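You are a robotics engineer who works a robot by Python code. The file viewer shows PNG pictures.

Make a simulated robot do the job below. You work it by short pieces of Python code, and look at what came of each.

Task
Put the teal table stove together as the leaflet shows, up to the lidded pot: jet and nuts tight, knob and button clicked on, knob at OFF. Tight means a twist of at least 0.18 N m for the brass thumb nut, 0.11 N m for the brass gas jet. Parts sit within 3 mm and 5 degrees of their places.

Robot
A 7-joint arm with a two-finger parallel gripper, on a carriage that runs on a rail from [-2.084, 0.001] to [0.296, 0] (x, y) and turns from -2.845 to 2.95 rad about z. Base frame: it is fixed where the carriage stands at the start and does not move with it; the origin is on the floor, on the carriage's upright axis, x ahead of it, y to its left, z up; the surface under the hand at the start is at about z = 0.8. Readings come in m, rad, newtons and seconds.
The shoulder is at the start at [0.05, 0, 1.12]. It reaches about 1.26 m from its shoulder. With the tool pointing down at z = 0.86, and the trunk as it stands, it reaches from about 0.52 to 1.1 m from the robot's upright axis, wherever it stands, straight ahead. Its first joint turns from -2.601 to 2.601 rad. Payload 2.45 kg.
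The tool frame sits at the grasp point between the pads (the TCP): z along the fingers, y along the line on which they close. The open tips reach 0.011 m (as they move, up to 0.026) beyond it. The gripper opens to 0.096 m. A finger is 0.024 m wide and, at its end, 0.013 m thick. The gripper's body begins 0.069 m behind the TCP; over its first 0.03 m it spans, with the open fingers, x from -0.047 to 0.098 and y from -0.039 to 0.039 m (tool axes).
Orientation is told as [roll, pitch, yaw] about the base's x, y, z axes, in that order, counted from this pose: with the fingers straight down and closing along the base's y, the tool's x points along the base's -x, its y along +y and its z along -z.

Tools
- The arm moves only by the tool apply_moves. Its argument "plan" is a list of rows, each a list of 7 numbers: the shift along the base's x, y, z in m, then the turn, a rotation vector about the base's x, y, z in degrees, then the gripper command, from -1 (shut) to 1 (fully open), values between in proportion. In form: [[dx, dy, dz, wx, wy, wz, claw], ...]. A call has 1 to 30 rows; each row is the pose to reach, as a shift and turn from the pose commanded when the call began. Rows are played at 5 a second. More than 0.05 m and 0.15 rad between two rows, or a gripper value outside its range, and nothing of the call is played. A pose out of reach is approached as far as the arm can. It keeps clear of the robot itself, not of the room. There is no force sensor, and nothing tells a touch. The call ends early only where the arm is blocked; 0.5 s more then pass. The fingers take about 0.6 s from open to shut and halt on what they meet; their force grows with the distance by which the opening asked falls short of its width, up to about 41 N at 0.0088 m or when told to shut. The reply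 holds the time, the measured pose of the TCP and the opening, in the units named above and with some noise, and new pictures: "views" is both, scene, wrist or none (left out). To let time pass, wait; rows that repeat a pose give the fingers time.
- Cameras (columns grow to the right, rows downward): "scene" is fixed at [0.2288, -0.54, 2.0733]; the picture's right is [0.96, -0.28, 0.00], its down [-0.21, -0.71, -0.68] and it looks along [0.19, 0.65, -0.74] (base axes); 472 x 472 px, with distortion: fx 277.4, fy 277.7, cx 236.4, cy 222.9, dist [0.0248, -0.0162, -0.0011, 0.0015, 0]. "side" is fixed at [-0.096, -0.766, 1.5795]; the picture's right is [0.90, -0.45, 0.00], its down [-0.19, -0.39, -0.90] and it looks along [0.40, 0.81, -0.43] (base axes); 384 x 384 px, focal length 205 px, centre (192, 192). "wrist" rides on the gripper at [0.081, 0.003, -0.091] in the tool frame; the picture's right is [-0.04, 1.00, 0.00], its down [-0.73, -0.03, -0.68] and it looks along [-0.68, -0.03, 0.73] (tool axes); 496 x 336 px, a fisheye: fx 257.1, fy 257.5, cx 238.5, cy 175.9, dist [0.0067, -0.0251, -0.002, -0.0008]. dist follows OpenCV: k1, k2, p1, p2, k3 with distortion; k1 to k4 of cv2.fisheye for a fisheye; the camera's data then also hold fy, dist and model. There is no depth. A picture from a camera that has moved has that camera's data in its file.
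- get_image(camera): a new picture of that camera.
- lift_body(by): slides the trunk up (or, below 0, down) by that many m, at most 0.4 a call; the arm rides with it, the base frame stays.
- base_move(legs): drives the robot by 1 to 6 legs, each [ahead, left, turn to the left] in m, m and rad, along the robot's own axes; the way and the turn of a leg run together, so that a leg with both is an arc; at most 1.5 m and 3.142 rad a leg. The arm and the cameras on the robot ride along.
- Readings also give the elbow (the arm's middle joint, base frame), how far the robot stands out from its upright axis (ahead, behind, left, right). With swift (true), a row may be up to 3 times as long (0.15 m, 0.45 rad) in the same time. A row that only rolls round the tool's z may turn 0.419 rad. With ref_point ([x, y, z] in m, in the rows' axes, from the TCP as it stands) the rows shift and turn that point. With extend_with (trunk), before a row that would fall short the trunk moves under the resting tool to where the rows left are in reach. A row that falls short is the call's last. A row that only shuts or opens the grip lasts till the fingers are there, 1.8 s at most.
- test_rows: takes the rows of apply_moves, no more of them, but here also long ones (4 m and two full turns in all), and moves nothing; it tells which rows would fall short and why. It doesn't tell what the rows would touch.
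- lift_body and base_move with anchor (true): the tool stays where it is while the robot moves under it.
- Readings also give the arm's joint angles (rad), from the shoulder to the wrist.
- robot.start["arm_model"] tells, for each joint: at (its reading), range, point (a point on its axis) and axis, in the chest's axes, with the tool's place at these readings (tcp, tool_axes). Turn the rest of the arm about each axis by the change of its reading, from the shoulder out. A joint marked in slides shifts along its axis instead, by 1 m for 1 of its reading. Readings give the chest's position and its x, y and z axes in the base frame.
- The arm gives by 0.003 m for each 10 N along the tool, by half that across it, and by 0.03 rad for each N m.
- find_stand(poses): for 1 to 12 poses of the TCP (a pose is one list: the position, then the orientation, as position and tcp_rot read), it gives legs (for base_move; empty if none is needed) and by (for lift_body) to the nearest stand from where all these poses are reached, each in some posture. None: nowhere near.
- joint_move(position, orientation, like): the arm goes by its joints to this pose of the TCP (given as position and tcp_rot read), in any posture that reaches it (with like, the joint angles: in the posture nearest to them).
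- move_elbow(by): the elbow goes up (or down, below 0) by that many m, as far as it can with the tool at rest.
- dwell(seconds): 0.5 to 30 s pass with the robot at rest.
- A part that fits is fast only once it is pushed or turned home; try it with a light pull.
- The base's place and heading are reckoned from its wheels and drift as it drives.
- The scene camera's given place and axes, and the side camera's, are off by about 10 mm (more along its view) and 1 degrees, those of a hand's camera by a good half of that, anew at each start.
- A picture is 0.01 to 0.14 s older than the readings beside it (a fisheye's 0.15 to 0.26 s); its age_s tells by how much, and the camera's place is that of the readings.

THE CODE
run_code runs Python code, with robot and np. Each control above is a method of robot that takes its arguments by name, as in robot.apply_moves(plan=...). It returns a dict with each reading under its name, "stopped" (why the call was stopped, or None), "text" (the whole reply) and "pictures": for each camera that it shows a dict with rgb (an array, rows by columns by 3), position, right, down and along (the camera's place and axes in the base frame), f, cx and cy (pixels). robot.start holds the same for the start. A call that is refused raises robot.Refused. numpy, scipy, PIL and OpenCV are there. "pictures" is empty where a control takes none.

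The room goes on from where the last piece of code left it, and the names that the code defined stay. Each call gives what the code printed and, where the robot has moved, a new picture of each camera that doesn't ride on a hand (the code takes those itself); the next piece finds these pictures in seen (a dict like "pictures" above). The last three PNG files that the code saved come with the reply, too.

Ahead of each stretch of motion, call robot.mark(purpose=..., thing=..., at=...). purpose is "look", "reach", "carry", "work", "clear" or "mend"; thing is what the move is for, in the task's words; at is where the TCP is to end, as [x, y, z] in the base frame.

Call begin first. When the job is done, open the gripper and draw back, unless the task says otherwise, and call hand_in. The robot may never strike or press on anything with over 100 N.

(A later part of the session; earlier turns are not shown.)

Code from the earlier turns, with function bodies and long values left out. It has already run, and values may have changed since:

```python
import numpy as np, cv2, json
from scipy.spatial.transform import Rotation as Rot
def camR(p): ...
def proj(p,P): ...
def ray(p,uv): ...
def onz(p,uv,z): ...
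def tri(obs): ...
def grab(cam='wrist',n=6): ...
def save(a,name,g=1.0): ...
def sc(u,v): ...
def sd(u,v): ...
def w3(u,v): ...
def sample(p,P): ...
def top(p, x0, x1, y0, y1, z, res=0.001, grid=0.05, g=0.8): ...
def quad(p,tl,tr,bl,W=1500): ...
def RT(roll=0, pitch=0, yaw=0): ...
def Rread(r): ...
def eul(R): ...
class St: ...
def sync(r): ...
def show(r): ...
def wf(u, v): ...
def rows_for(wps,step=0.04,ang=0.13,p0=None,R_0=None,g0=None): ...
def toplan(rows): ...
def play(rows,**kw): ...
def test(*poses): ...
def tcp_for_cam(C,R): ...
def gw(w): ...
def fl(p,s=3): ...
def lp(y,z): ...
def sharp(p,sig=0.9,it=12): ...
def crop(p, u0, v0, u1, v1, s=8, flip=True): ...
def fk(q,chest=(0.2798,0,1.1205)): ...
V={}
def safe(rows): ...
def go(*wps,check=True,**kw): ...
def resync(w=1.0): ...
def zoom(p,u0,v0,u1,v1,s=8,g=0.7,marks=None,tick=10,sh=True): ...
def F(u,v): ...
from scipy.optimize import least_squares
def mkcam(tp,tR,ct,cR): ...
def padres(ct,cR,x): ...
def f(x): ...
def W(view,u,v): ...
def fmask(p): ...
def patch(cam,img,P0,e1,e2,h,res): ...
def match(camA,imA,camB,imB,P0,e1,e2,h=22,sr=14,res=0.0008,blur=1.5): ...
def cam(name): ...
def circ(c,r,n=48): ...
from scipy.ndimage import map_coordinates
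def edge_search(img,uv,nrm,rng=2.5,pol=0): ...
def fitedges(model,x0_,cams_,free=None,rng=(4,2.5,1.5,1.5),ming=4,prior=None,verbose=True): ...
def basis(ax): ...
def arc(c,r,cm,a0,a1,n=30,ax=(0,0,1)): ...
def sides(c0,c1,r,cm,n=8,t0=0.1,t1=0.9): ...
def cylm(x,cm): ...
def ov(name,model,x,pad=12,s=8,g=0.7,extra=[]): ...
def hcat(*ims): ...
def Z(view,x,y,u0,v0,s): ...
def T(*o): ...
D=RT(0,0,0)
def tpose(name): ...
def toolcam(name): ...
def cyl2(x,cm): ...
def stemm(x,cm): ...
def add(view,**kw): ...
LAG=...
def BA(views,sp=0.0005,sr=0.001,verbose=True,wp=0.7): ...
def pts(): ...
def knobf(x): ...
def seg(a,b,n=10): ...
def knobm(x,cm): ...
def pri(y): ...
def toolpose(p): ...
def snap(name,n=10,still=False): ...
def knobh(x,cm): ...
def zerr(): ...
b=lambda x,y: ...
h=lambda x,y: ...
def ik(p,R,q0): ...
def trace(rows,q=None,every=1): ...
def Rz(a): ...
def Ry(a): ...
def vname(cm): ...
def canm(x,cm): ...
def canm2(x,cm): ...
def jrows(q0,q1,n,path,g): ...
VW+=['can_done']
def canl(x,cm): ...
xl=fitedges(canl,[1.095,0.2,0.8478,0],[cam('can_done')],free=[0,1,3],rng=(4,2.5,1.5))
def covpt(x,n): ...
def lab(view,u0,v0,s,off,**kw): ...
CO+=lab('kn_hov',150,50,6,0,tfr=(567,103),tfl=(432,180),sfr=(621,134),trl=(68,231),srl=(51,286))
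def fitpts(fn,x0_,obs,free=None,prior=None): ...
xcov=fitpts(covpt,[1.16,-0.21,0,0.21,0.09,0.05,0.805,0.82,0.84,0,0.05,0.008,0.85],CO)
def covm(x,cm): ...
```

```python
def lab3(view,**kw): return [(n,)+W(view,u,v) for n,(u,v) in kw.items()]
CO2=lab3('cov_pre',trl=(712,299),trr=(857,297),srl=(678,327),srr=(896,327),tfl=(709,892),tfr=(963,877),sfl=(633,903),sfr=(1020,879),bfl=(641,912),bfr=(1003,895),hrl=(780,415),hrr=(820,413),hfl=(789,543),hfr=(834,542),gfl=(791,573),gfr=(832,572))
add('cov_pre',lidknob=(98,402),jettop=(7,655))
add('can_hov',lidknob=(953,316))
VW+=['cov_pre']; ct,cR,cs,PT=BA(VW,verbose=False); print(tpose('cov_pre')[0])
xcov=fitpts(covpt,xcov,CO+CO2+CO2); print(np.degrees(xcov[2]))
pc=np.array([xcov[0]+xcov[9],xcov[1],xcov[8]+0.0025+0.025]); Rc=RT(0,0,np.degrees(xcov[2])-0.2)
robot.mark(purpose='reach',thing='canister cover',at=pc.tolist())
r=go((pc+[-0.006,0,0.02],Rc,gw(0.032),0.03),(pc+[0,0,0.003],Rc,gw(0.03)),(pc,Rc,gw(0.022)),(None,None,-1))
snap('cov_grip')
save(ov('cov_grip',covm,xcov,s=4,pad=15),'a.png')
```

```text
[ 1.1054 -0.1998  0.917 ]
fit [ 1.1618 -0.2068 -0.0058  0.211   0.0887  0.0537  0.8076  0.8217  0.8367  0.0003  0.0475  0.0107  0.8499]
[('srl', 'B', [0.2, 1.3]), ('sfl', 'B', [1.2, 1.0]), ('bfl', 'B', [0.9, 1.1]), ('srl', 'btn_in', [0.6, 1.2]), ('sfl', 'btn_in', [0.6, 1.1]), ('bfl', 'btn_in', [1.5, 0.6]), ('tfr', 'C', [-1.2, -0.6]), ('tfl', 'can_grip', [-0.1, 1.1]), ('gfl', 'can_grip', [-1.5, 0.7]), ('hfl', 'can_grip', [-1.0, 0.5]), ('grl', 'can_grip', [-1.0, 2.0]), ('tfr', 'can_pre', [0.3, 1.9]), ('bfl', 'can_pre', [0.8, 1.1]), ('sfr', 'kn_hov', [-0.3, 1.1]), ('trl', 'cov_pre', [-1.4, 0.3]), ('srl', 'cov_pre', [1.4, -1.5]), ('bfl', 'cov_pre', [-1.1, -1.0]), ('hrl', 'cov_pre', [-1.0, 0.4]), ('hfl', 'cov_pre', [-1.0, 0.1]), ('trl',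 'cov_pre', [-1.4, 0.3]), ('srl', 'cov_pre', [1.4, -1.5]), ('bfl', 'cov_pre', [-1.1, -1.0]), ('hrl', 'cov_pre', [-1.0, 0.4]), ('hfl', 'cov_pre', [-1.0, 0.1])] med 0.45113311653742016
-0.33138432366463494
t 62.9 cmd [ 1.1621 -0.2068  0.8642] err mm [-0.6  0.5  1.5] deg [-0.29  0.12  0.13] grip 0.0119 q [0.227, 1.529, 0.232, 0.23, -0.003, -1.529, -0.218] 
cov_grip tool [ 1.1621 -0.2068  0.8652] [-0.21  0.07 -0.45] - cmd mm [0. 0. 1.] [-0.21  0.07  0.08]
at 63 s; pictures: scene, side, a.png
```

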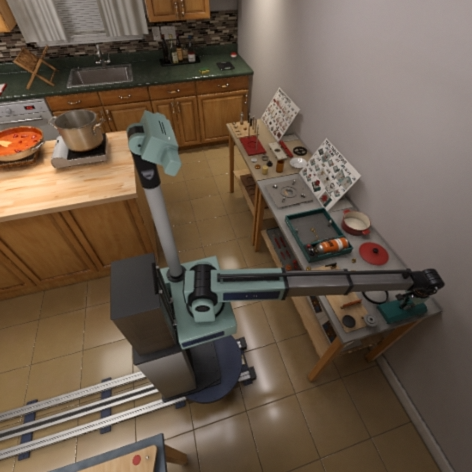

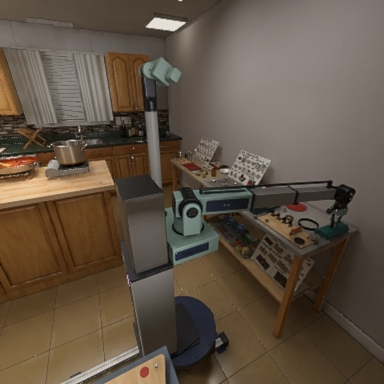

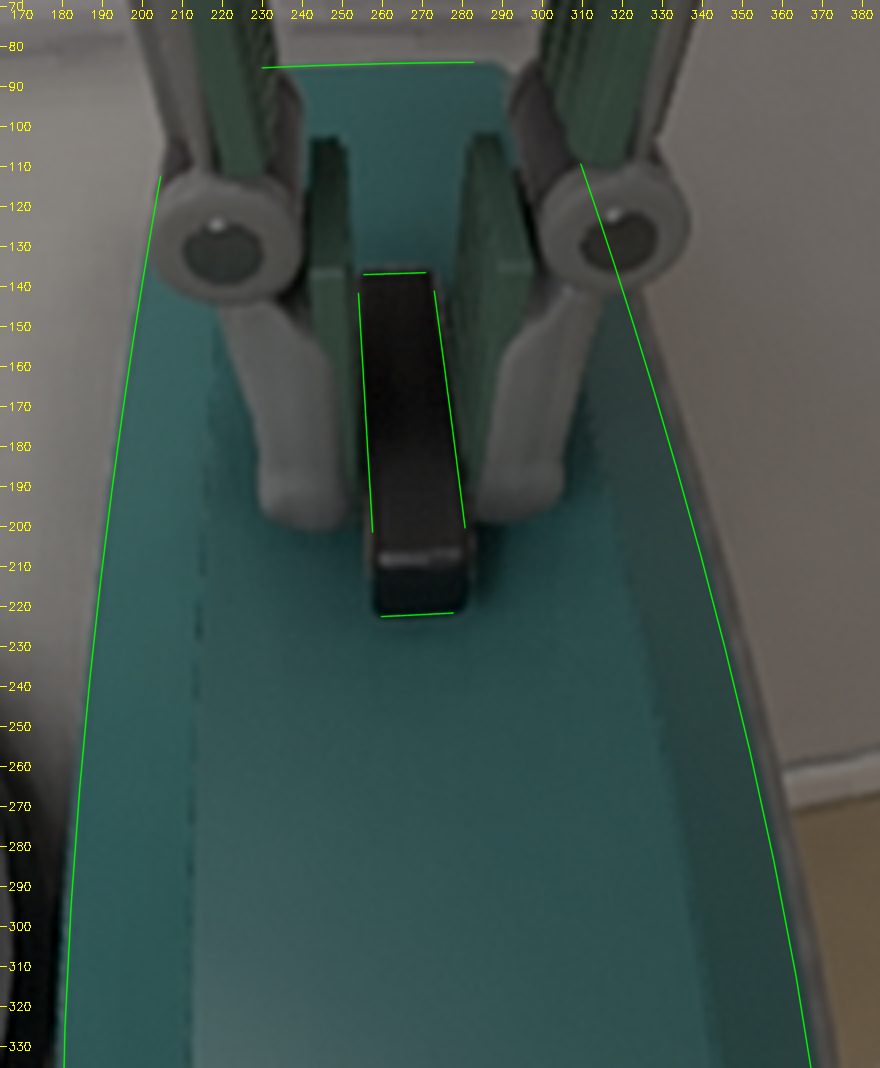

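```python
pp=np.array([1.009,0.2008,0.9106])
robot.mark(purpose='carry',thing='canister cover',at=pp.tolist())
r=go((pc+[-0.003,0,0.04],Rc,-1,0.02),([1.13,-0.12,0.965],D,-1),([1.02,0.16,0.97],D,-1),(pp+[0,0,0.055],D,-1,0.025),(pp+[0,0,0.02],D,-1,0.015))
snap('cov_hov',still=True)
save(fl(sharp(V['cov_hov'])),'b.png',0.7)
```

```text
t 67.2 cmd [1.009  0.2008 0.9306] err mm [-0.7  0.  -0.8] deg [-0.11  0.11  0.  ] grip 0.0119 q [-0.264, 1.606, 0.157, 0.155, -0.003, -1.607, 0.264] 
cov_hov tool [1.0096 0.2018 0.9298] [-0.23  0.08  0.04] - cmd mm [ 0.6  1.  -0.8] [-0.23  0.08  0.04]
at 68 s; pictures: scene, side, b.png
```

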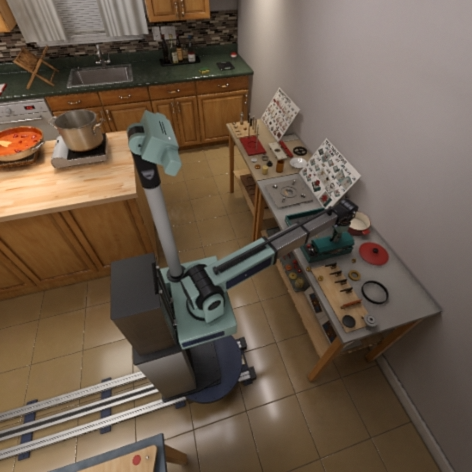

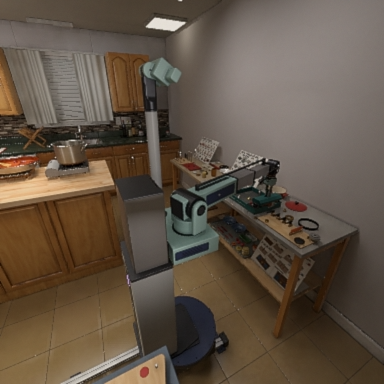

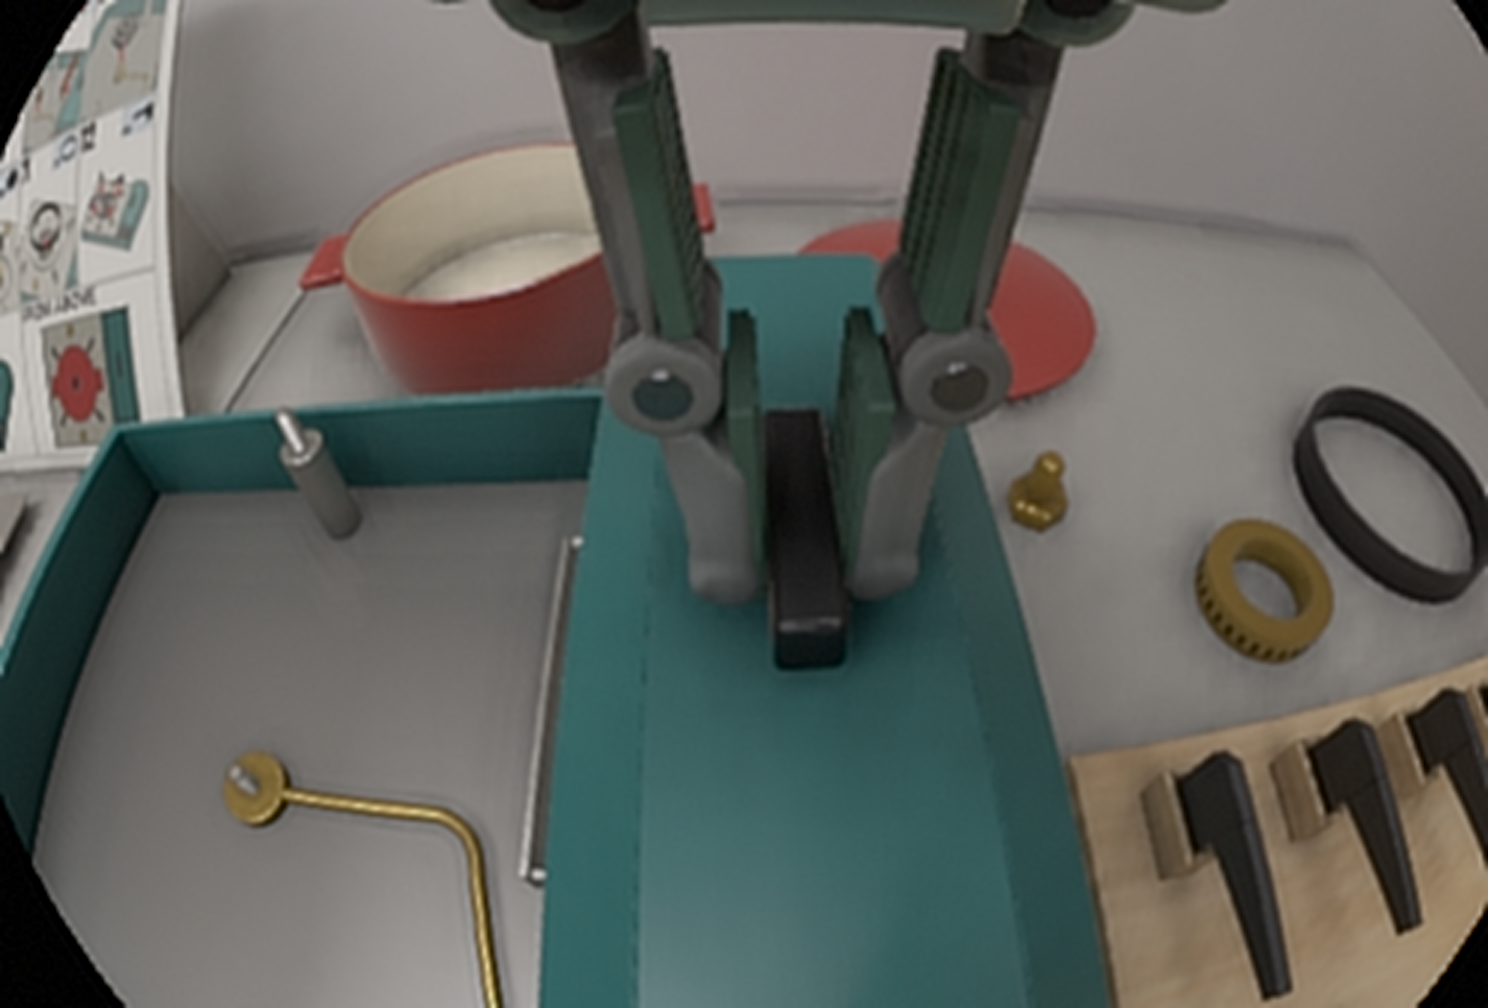

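```python
add('cov_hov',rearstud=(283,414),jetstud=(235,772),bodyRL=(114,428),brl=(1071,759),jettop=(1051,461))
VW+=['cov_hov']; ct,cR,cs,PT=BA(VW,verbose=False); tp,tR=tpose('cov_hov'); print(tp,eul(tR),PT['jetstud'])
def covm2(x,cm):
    L=lambda a,b,t0,t1,n=20:(lambda p,q:seg(p+(q-p)*t0,p+(q-p)*t1,n))(covpt(x,a),covpt(x,b))
    return [L('sfl','srl',0.15,0.7),L('sfr','srr',0.15,0.7),L('trl','trr',0.25,0.85),L('gfl','gfr',0.2,0.8,6)]
x=xcov.copy(); x[:3]=[tp[0],tp[1],0]; dz=tp[2]-0.8652; x[[6,7,8,12]]+=dz
x=fitedges(covm2,x,[cam('cov_hov')],free=[0,1,2,4],rng=(3,1.5,1.5)); print(np.degrees(x[2]))
save(ov('cov_hov',covm2,x,s=3),'a.png')
```

```text
[1.0095 0.202  0.9297] [-0.227   0.0844  0.0523] [0.9868 0.3643 0.8279]
fit [1.0088 0.2018 0.0044 0.211  0.0905 0.0537 0.8721 0.8862 0.9012 0.0003 0.0475 0.0107 0.9144] med res px 0.10 n 66
0.25160065241299284
at 68 s; pictures: a.png
```

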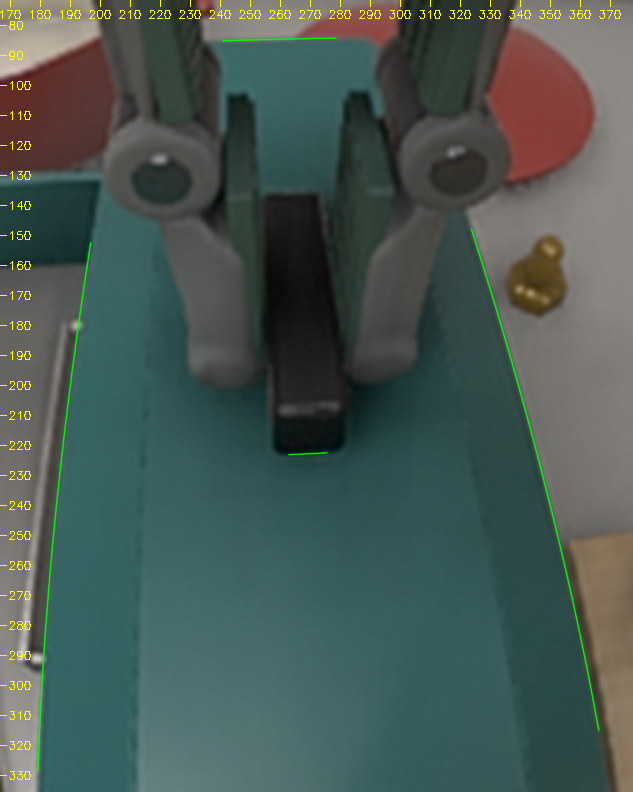

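```python
pq=pp+[0.0002,-0.0009,0]; Rq=RT(0.2,0,-0.35)
r=go((pq+[0,0,0.012],Rq,-1,0.008),(pq+[0,0,-0.002],Rq,-1,0.004)); print(zerr())
snap('cov_in')
save(fl(sharp(V['cov_in'])),'b.png',0.7)
```

```text
t 69.2 cmd [1.0092 0.1999 0.9086] err mm [-1.3  1.5  7.3] deg [ 0.02 -1.09  0.12] grip 0.0119 q [-0.264, 1.585, 0.154, 0.154, -0.002, -1.569, 0.269] 
0.006576064699989725
cov_in tool [1.0088 0.2022 0.9154] [ 0.16 -1.01 -0.23] - cmd mm [-0.4  2.3  6.8] [-0.04 -1.01  0.12]
at 69 s; pictures: scene, side, b.png
```

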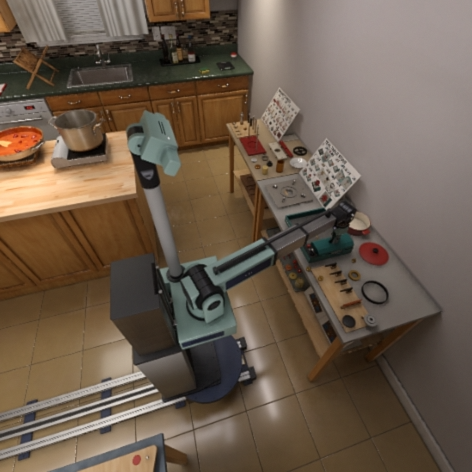

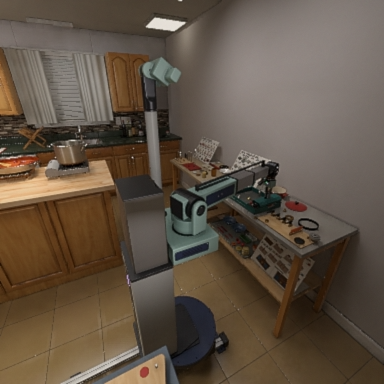

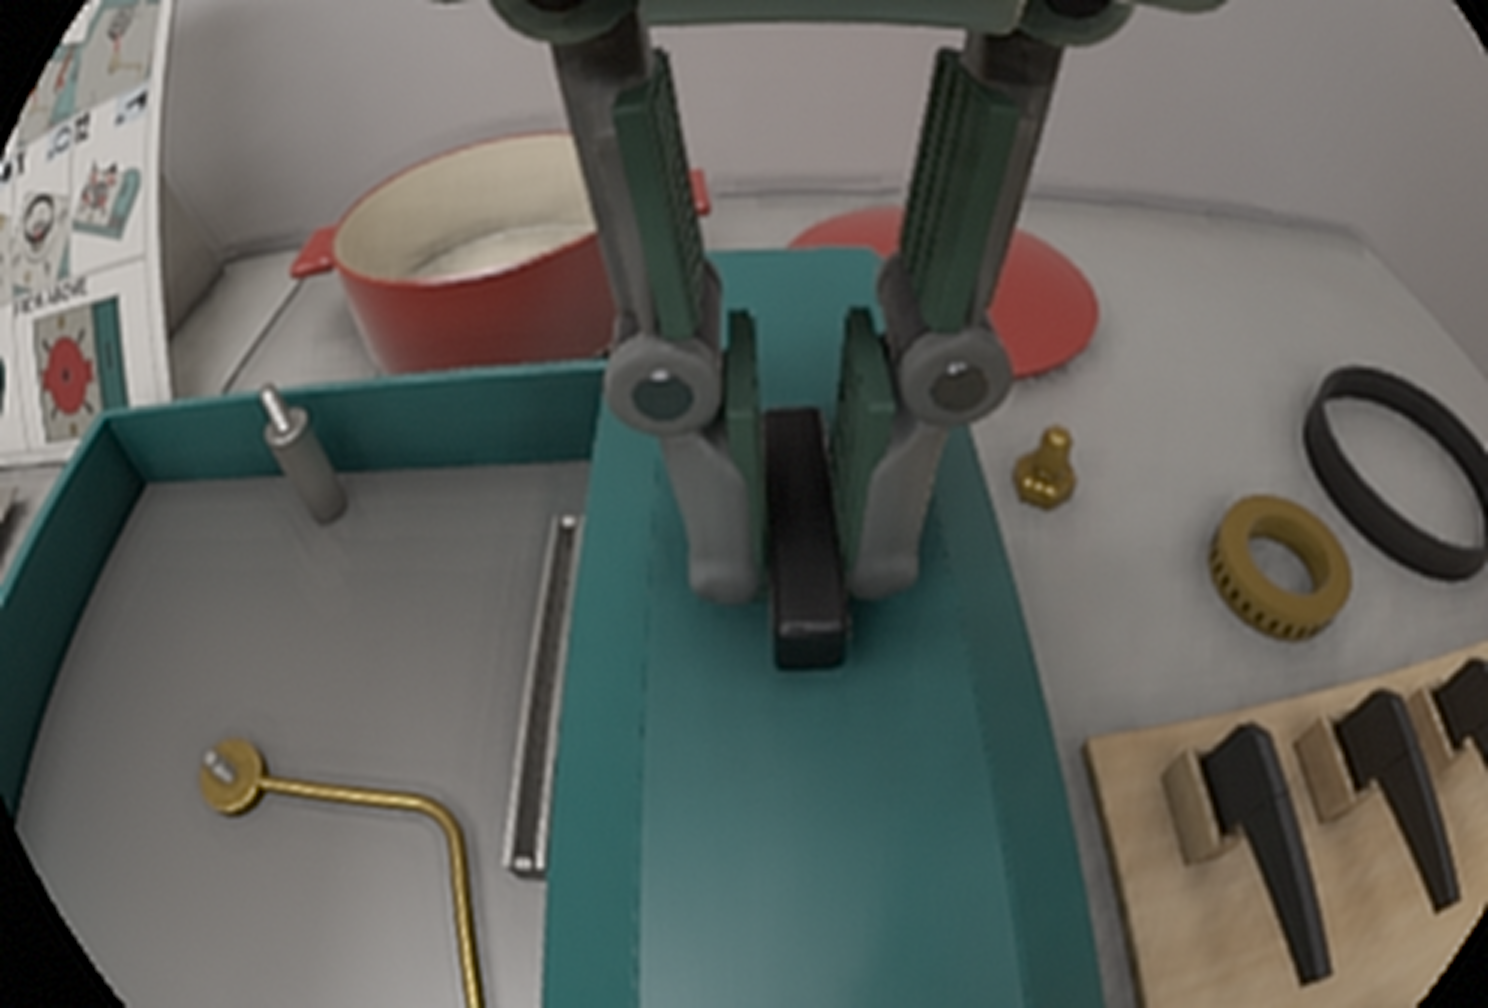

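```python
add('cov_in',rearstud=(268,390),jetstud=(210,757),bodyRL=(103,413),brl=(1085,743),jettop=(1057,435))
VW+=['cov_in']; ct,cR,cs,PT=BA(VW,verbose=False); tp,tR=tpose('cov_in'); print(tp,eul(tR),tpose('cov_hov')[0])
def covp(y,n):
    p=covpt(np.r_[0,0,0,xcov[3],0.0905,xcov[5:]],n)-[0,0,xcov[8]]
    return np.array(y[:3])+Rot.from_euler('xyz',y[3:6]).as_matrix()@p
def covm3(y,cm):
    L=lambda a,b,t0,t1,n=20:(lambda p,q:seg(p+(q-p)*t0,p+(q-p)*t1,n))(covp(y,a),covp(y,b))
    return [L('sfl','srl',0.15,0.7),L('sfr','srr',0.15,0.7),L('trl','trr',0.25,0.85),L('gfl','gfr',0.2,0.8,6),L('hrl','hrr',0.2,0.8,6)]
for v in ['cov_hov','cov_in']:
    tp,tR=tpose(v)
    y=fitedges(covm3,[tp[0]-0.0005,tp[1],tp[2]-0.0285,0,-0.03*(v=='cov_in'),0],[cam(v)],free=[0,1,4,5],rng=(3,1.5,1.5)); print(np.degrees(y[3:]))
    for n in ['bfl','bfr','brl','brr']: print(n,covp(y,n))
# rear wall, inner top edge
def wall(x,cm): return [seg([x[0],0.26,x[1]],[x[0]+x[2],0.34,x[1]],15),seg([x[0]+x[2]*1.6,0.39,x[1]],[x[0]+x[2]*2.6,0.47,x[1]],15)]
xw=fitedges(wall,[1.1115,0.853,0],[cam(v) for v in('cov_in','cov_hov','A','W1','can_in')],rng=(2,1.5,1))
def wall2(x,cm): return [seg([x[0],0.26,x[1]],[x[0]+x[2],0.34,x[1]],15)]
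save(hcat(ov('cov_in',wall,xw,s=5),zoom(cam('kn_hov'),152,85,192,112,14,0.5)),'a.png')
save(hcat(zoom(cam('B'),455,120,496,148,16,0.5),zoom(cam('C'),360,80,395,108,16,0.5),zoom(cam('kn_hov'),235,65,265,93,14,0.5)),'b.png')
save(hcat(zoom(cam('can_done'),415,90,460,135,14,0.5),zoom(cam('can_in'),440,72,496,125,12,0.5)),'c.png')
```

```text
[1.0086 0.2015 0.9158] [ 0.1451 -1.005  -0.2077] [1.0096 0.2021 0.9296]
fit [ 1.009   0.202   0.9011  0.     -0.0003  0.0042] med res px 0.11 n 72
[ 0.     -0.0195  0.2389]
bfl [0.9033 0.2468 0.872 ]
bfr [0.9037 0.1563 0.872 ]
brl [1.1143 0.2477 0.872 ]
brr [1.1146 0.1572 0.872 ]
fit [ 1.0085  0.2016  0.8873  0.     -0.0389 -0.0032] med res px 0.11 n 72
[ 0.     -2.2302 -0.1842]
bfl [0.9044 0.2472 0.854 ]
bfr [0.9041 0.1567 0.854 ]
brl [1.1152 0.2465 0.8622]
brr [1.1149 0.156  0.8622]
fit [1.1127 0.8525 0.0002] med res px 0.27 n 138
at 69 s; pictures: a.png, b.png, c.png
```

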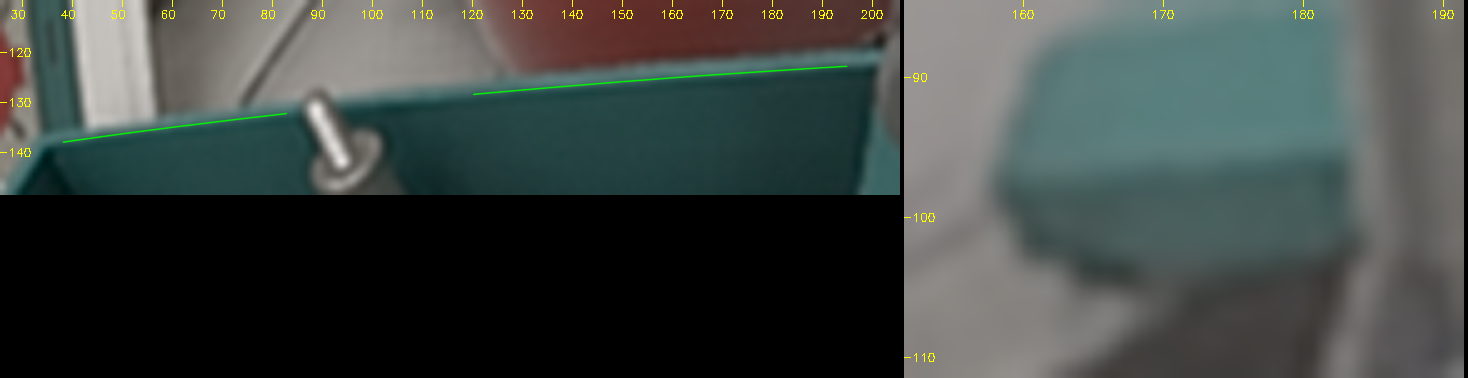

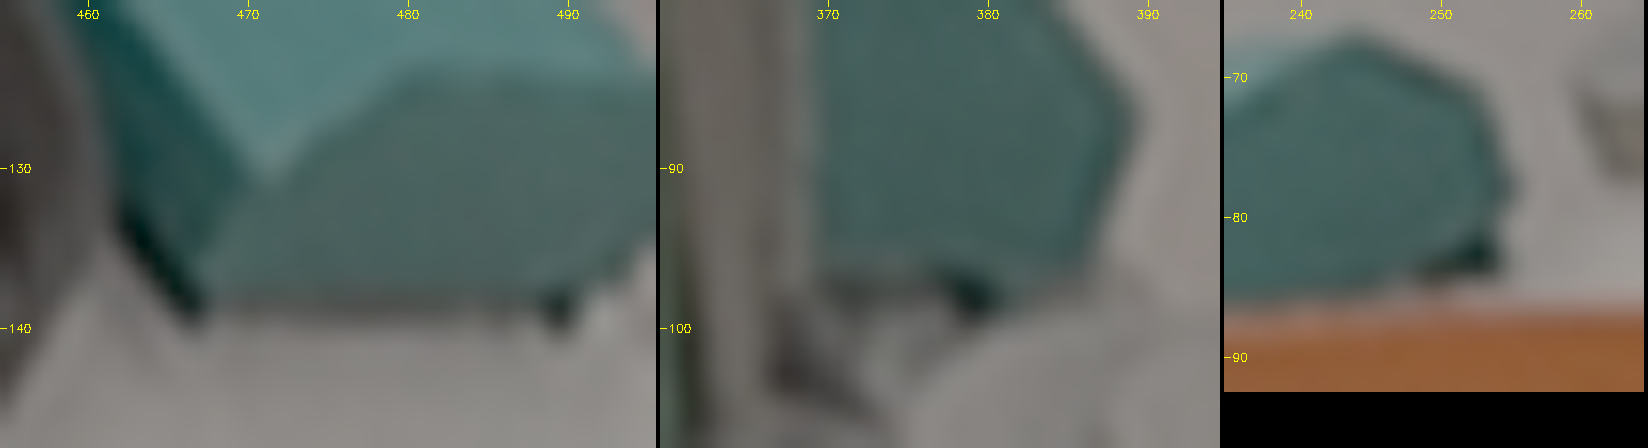

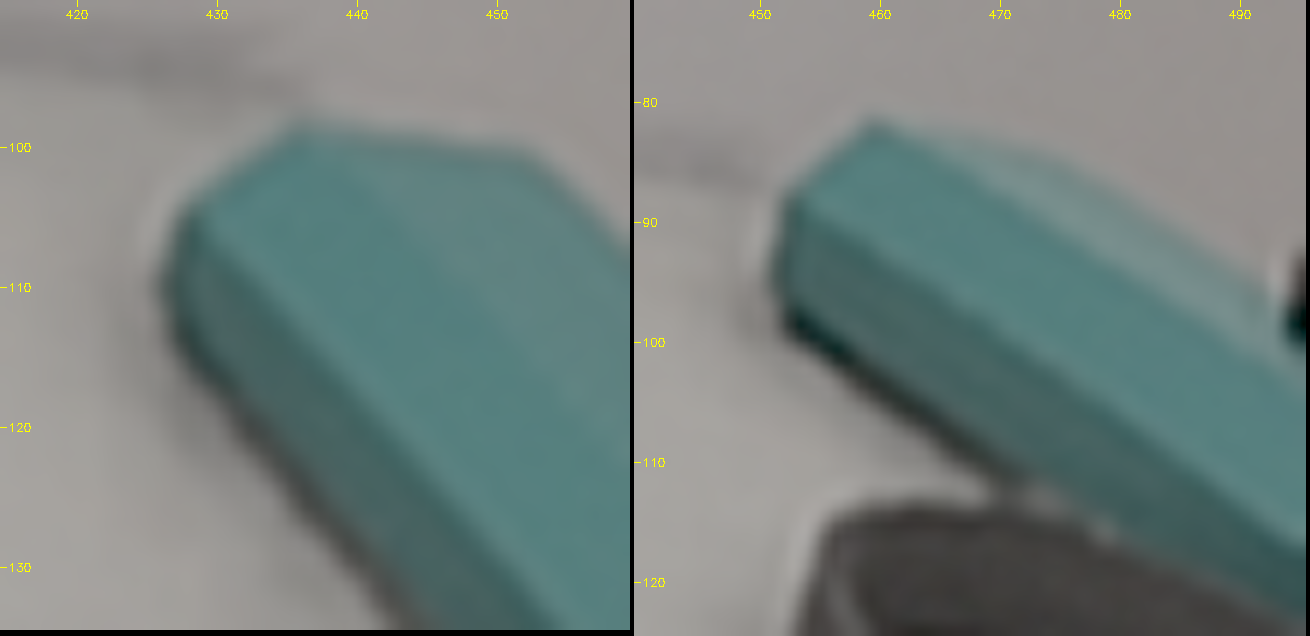

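```python
robot.mark(purpose='mend',thing='canister cover',at=[1.007,0.2003,0.909])
p2=np.array([1.0072,0.2003,0])
r=go(([1.009,0.2001,0.9175],Rq,-1,0.01),(p2+[-0.0003,0,0.9175],Rq,-1),(p2+[0,0,0.916],Rq,-1),(p2+[0,0,0.9075],Rq,-1,0.003)); print(zerr())
snap('cov_in2')
tp,tR=tpose('cov_in2')
y=fitedges(covm3,[tp[0]-0.0005,tp[1],tp[2]-0.0285,0,-0.0,0],[cam('cov_in2')],free=[0,1,4,5],rng=(4,3,1.5,1.5)); print(np.degrees(y[3:]))
for n in ['bfl','bfr','brl','brr']: print(n,covp(y,n))
save(fl(sharp(V['cov_in2'])),'b.png',0.7)
```

```text
t 70.7 cmd [1.0072 0.2003 0.9075] err mm [-1.   0.7  8.4] deg [ 0.2  -0.86  0.01] grip 0.0119 q [-0.262, 1.585, 0.154, 0.154, 0.003, -1.573, 0.269] 
0.007668816661626776
cov_in2 tool [1.008  0.2012 0.9151] [ 0.36 -0.76 -0.39] - cmd mm [0.8 0.9 7.6] [ 0.16 -0.76 -0.03]
fit [ 1.0079  0.2016  0.8866  0.     -0.0368 -0.0072] med res px 0.11 n 72
[ 0.     -2.1064 -0.4108]
bfl [0.9038 0.2476 0.8536]
bfr [0.9032 0.1571 0.8536]
brl [1.1147 0.246  0.8614]
brr [1.114  0.1556 0.8614]
at 71 s; pictures: scene, side, b.png
```

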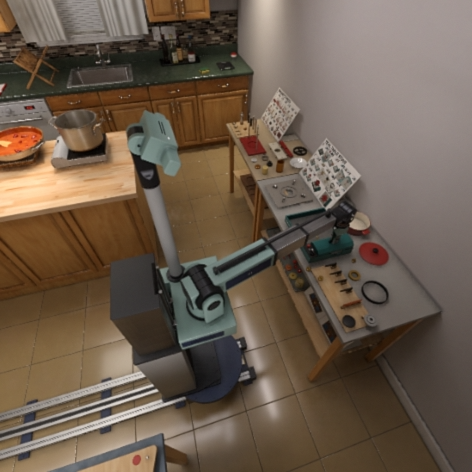

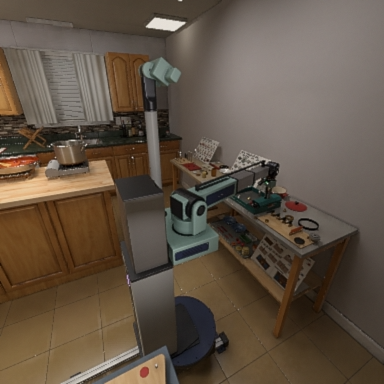

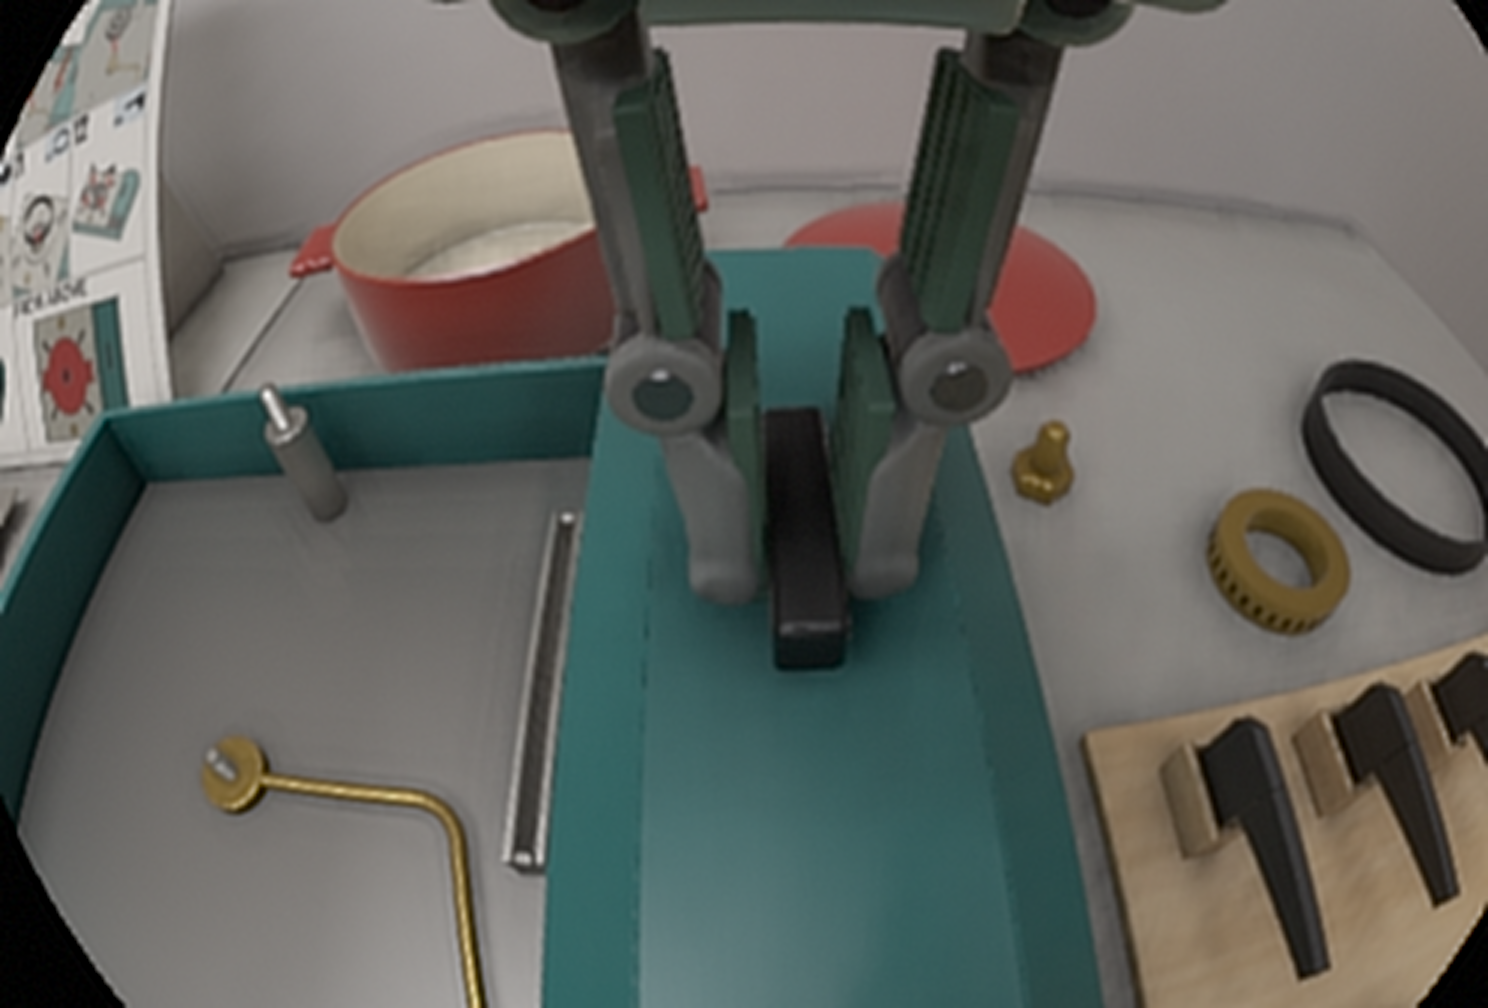

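```python
def track(va,vb,P,h=7):
    """where point P's patch in view va lies in view vb (near-equal viewpoints)"""
    ca,cb_=cam(va),cam(vb); ua=proj(ca,P); ub=proj(cb_,P)
    ga=V[va]['rgb'].mean(2).astype(np.float32); gb=V[vb]['rgb'].mean(2).astype(np.float32)
    t=np.arange(-h,h+1.); a,b=np.meshgrid(t,t)
    A_=map_coordinates(ga,[ua[1]+b,ua[0]+a],order=3); A_=(A_-A_.mean())/A_.std()
    def f(d):
        B_=map_coordinates(gb,[ub[1]+d[1]+b,ub[0]+d[0]+a],order=3); return ((B_-B_.mean())/B_.std()-A_).ravel()
    s=least_squares(f,[0.01,0.01],diff_step=None); return ub+s.x,np.sqrt(np.mean(s.fun**2))
def relpose(va,vb,Ps,h=7):
    """tool pose of vb from patches of va"""
    U=[track(va,vb,P,h) for P in Ps]; tp,tR=tpose(vb); R_=toolpose(V[vb])[1]
    def f(x):
        c=mkcam(tp+x[:3],Rot.from_rotvec(x[3:]).as_matrix()@R_,ct,cR)
        return np.r_[np.concatenate([(proj(c,P)-u)/0.15*(e<0.45) for P,(u,e) in zip(Ps,U)]),x[:3]/0.003,x[3:]/0.002]
    s=least_squares(f,np.zeros(6),loss='soft_l1',x_scale=0.001)
    print('res',np.round(s.fun[:-6]*0.15,2),'q',np.round([e for _,e in U],2))
    return tp+s.x[:3],Rot.from_rotvec(s.x[3:]).as_matrix()@R_
c=cam('cov_in')
Ps=[PT['rearstud'],PT['jetstud'],PT['bodyRL'],PT['brl'],PT['jettop'],onz(c,wf(523,863),0.822),onz(c,wf(567,521),0.822),onz(c,wf(445,812),0.818),onz(c,wf(1315,975),0.85),onz(c,wf(1445,903),0.85),onz(c,wf(297,270),0.87),onz(c,wf(1290,560),0.81)]
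a,Ra_=relpose('cov_in','cov_in2',Ps); print(tpose('cov_in')[0],eul(tpose('cov_in')[1]),'->',a,eul(Ra_))
print('cmd',V['cov_hov']['cp'],V['cov_in']['cp'],V['cov_in2']['cp'])
def pan(x,cm):
    nm=vname(cm)
    if nm=='B': return [seg([x[0],0.158,x[1]],[x[0],0.183,x[1]],8),seg([x[0],0.22,x[1]],[x[0],0.233,x[1]],5)]
    if nm=='kn_hov2': return [seg([x[0],0.157,x[1]],[x[0],0.18,x[1]],10)]
    return [seg([x[0],0.165,x[1]],[x[0],0.182,x[1]],8)]
xp=fitedges(pan,[0.901,0.858],[cam(v) for v in('B','kn_hov2','btn_in','btn_hov')],rng=(2,1.5))
def bw(x,cm): return [seg([0.92,x[0],x[1]],[0.95,x[0],x[1]],10),seg([1.08,x[0]+x[2],x[1]],[1.108,x[0]+x[2],x[1]],10)]
for y0 in (0.1605,0.2412):
    xw=fitedges(bw,[y0,0.853,0],[cam(v) for v in('B','kn_hov2','A')],rng=(1.5,1.5))
```

```text
res [ 0.04 -0.1   0.01  0.01 -0.02  0.02 -0.23 -0.33 -0.01 -0.07 -0.01 -0.01  0.04 -0.05  0.01  0.1   0.02 -0.02 -0.01  0.06 -0.04  0.12  0.21  0.28] q [0.07 0.13 0.03 0.17 0.09 0.11 0.13 0.12 0.03 0.03 0.18 0.11]
[1.0086 0.2015 0.9158] [ 0.1451 -1.005  -0.2077] -> [1.0075 0.2007 0.9157] [ 0.4134 -0.7278 -0.3414]
cmd [1.009  0.2008 0.9306] [1.0092 0.1999 0.9086] [1.0072 0.2003 0.9075]
fit [0.901  0.8585] med res px 0.11 n 33
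fit [0.1604 0.8527 0.0001] med res px 0.12 n 60
fit [ 0.2419  0.853  -0.0008] med res px 0.12 n 60
at 71 s; pictures: none, as the robot has not moved
```

```python
p3=np.array([1.0057,0.2003,0]); Rq2=RT(0.2,0.4,-0.35)
r=go(([1.007,0.2003,0.9185],Rq2,-1,0.012),(p3+[0,0,0.9185],Rq2,-1),(p3+[0,0,0.9175],Rq2,-1),(p3+[0,0,0.9105],Rq2,-1,0.002)); print(zerr())
snap('cov_in3')
a,Ra_=relpose('cov_in','cov_in3',Ps); print(a,eul(Ra_))
tp,tR=tpose('cov_in3')
y=fitedges(covm3,[tp[0]-0.0005,tp[1],tp[2]-0.0285,0,-0.01,0],[cam('cov_in3')],free=[0,1,4,5],rng=(4,3,1.5,1.5)); print(np.degrees(y[3:]))
for n in ['bfl','bfr','brl','brr']: print(n,covp(y,n))
save(fl(sharp(V['cov_in3'])),'b.png',0.7)
```

```text
t 72.3 cmd [1.0057 0.2003 0.9105] err mm [2.2 0.7 2.8] deg [-0.03  0.34  0.12] grip 0.0119 q [-0.262, 1.583, 0.155, 0.155, 0.005, -1.595, 0.267] 
0.002721565627000766
cov_in3 tool [1.007  0.2009 0.9129] [ 0.13  0.76 -0.22] - cmd mm [1.3 0.6 2.4] [-0.06  0.36  0.13]
res [ 0.02 -0.1  -0.    0.05  0.04 -0.02 -0.02 -0.12 -0.09  0.01  0.01  0.05  0.    0.03 -0.13  0.06  0.01 -0.06 -0.02 -0.    0.09 -0.    0.1   0.11] q [0.09 0.18 0.08 0.09 0.08 0.13 0.28 0.16 0.03 0.03 0.13 0.11]
[1.0074 0.2012 0.9132] [ 0.0484  0.5425 -0.1235]
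fit [ 1.0061  0.2011  0.8844  0.     -0.0099 -0.0043] med res px 0.15 n 72
[ 0.     -0.5666 -0.2453]
bfl [0.9011 0.2468 0.8542]
bfr [0.9007 0.1563 0.8542]
brl [1.1121 0.2459 0.8563]
brr [1.1117 0.1554 0.8563]
at 72 s; pictures: scene, side, b.png
```

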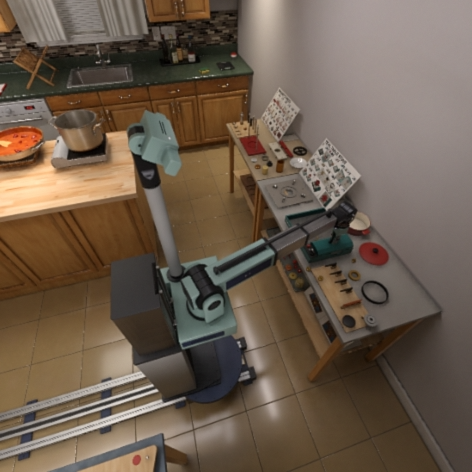

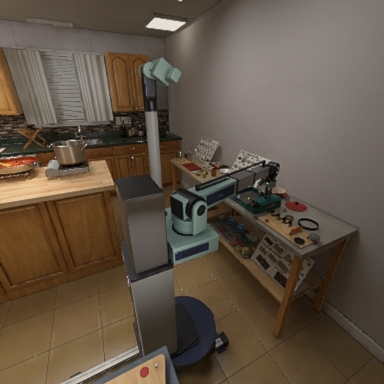

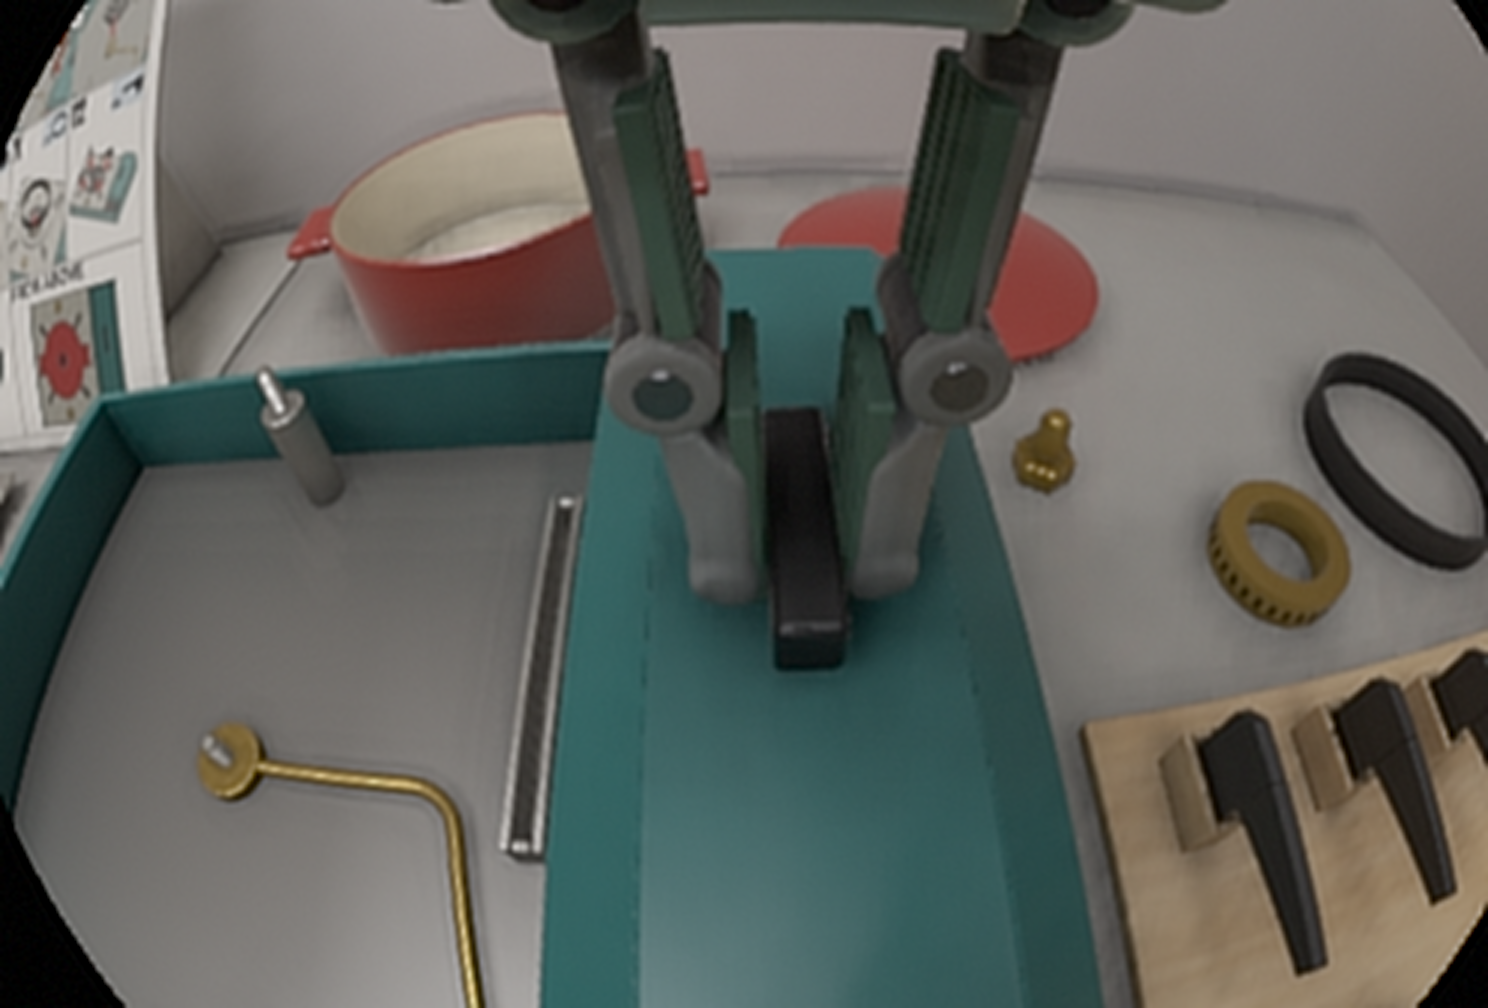

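```python
p4=np.array([1.0068,0.2003,0]); Rq3=RT(0.2,1.3,-0.35)
robot.mark(purpose='work',thing='canister cover',at=[1.0068,0.2003,0.909])
r=go((p4+[0,0,0.909],Rq3,-1),(p4+[0,0,0.908],Rq3,-1)); print(zerr())
snap('cov_in4'); a,Ra_=relpose('cov_in','cov_in4',Ps); print(a,eul(Ra_))
tp,tR=tpose('cov_in4')
y=fitedges(covm3,[tp[0]-0.0005,tp[1],tp[2]-0.0285,0,-0.0,0],[cam('cov_in4')],free=[0,1,4,5],rng=(4,3,1.5,1.5)); print(np.degrees(y[3:]))
for n in ['bfl','bfr','brl','brr']: print(n,covp(y,n))
save(hcat(*[zoom(cam(v),u,w,u+36,w+40,10,0.6) for v,u,w in (('B',288,95),('C',102,68),('btn_grip',110,28),('cov_hov',328,142))]),'a.png')
save(hcat(*[zoom(cam(v),u,w,u+44,w+44,9,0.6) for v,u,w in (('A',206,254),('can_in',6,206),('btn_in',106,112),('kn_hov2',314,92))]),'b.png')
save(hcat(*[zoom(cam(v),u,w,u+44,w+44,9,0.6) for v,u,w in (('kn_hov2',452,260),('cov_pre',0,205),('kn_hov',46,180),('cov_in3',326,128))]),'c.png')
```

```text
t 72.9 cmd [1.0068 0.2003 0.908 ] err mm [0.8 0.9 4. ] deg [-0.09  0.02  0.07] grip 0.0119 q [-0.26, 1.581, 0.157, 0.157, 0.007, -1.6, 0.265] 
0.003817312098678305
cov_in4 tool [1.0081 0.2008 0.9115] [ 0.12  1.18 -0.25] - cmd mm [1.3 0.5 3.5] [-0.08 -0.12  0.11]
res [ 0.01 -0.08  0.05  0.07  0.15 -0.13 -0.02  0.03  0.   -0.02 -0.    0.14 -0.06 -0.13 -0.07  0.12  0.03 -0.    0.01  0.05  0.31  0.05 -0.51 -0.5 ] q [0.07 0.15 0.06 0.09 0.1  0.13 0.31 0.13 0.04 0.05 0.19 0.13]
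[1.0079 0.2012 0.9117] [ 0.1535  1.194  -0.1198]
fit [ 1.0071  0.2009  0.883   0.     -0.0003 -0.0051] med res px 0.19 n 72
[ 0.     -0.0186 -0.2898]
bfl [0.9019 0.2467 0.8539]
bfr [0.9014 0.1562 0.8539]
brl [1.1128 0.2456 0.8539]
brr [1.1124 0.1551 0.8539]
at 73 s; pictures: scene, side, a.png, b.png, c.png
```

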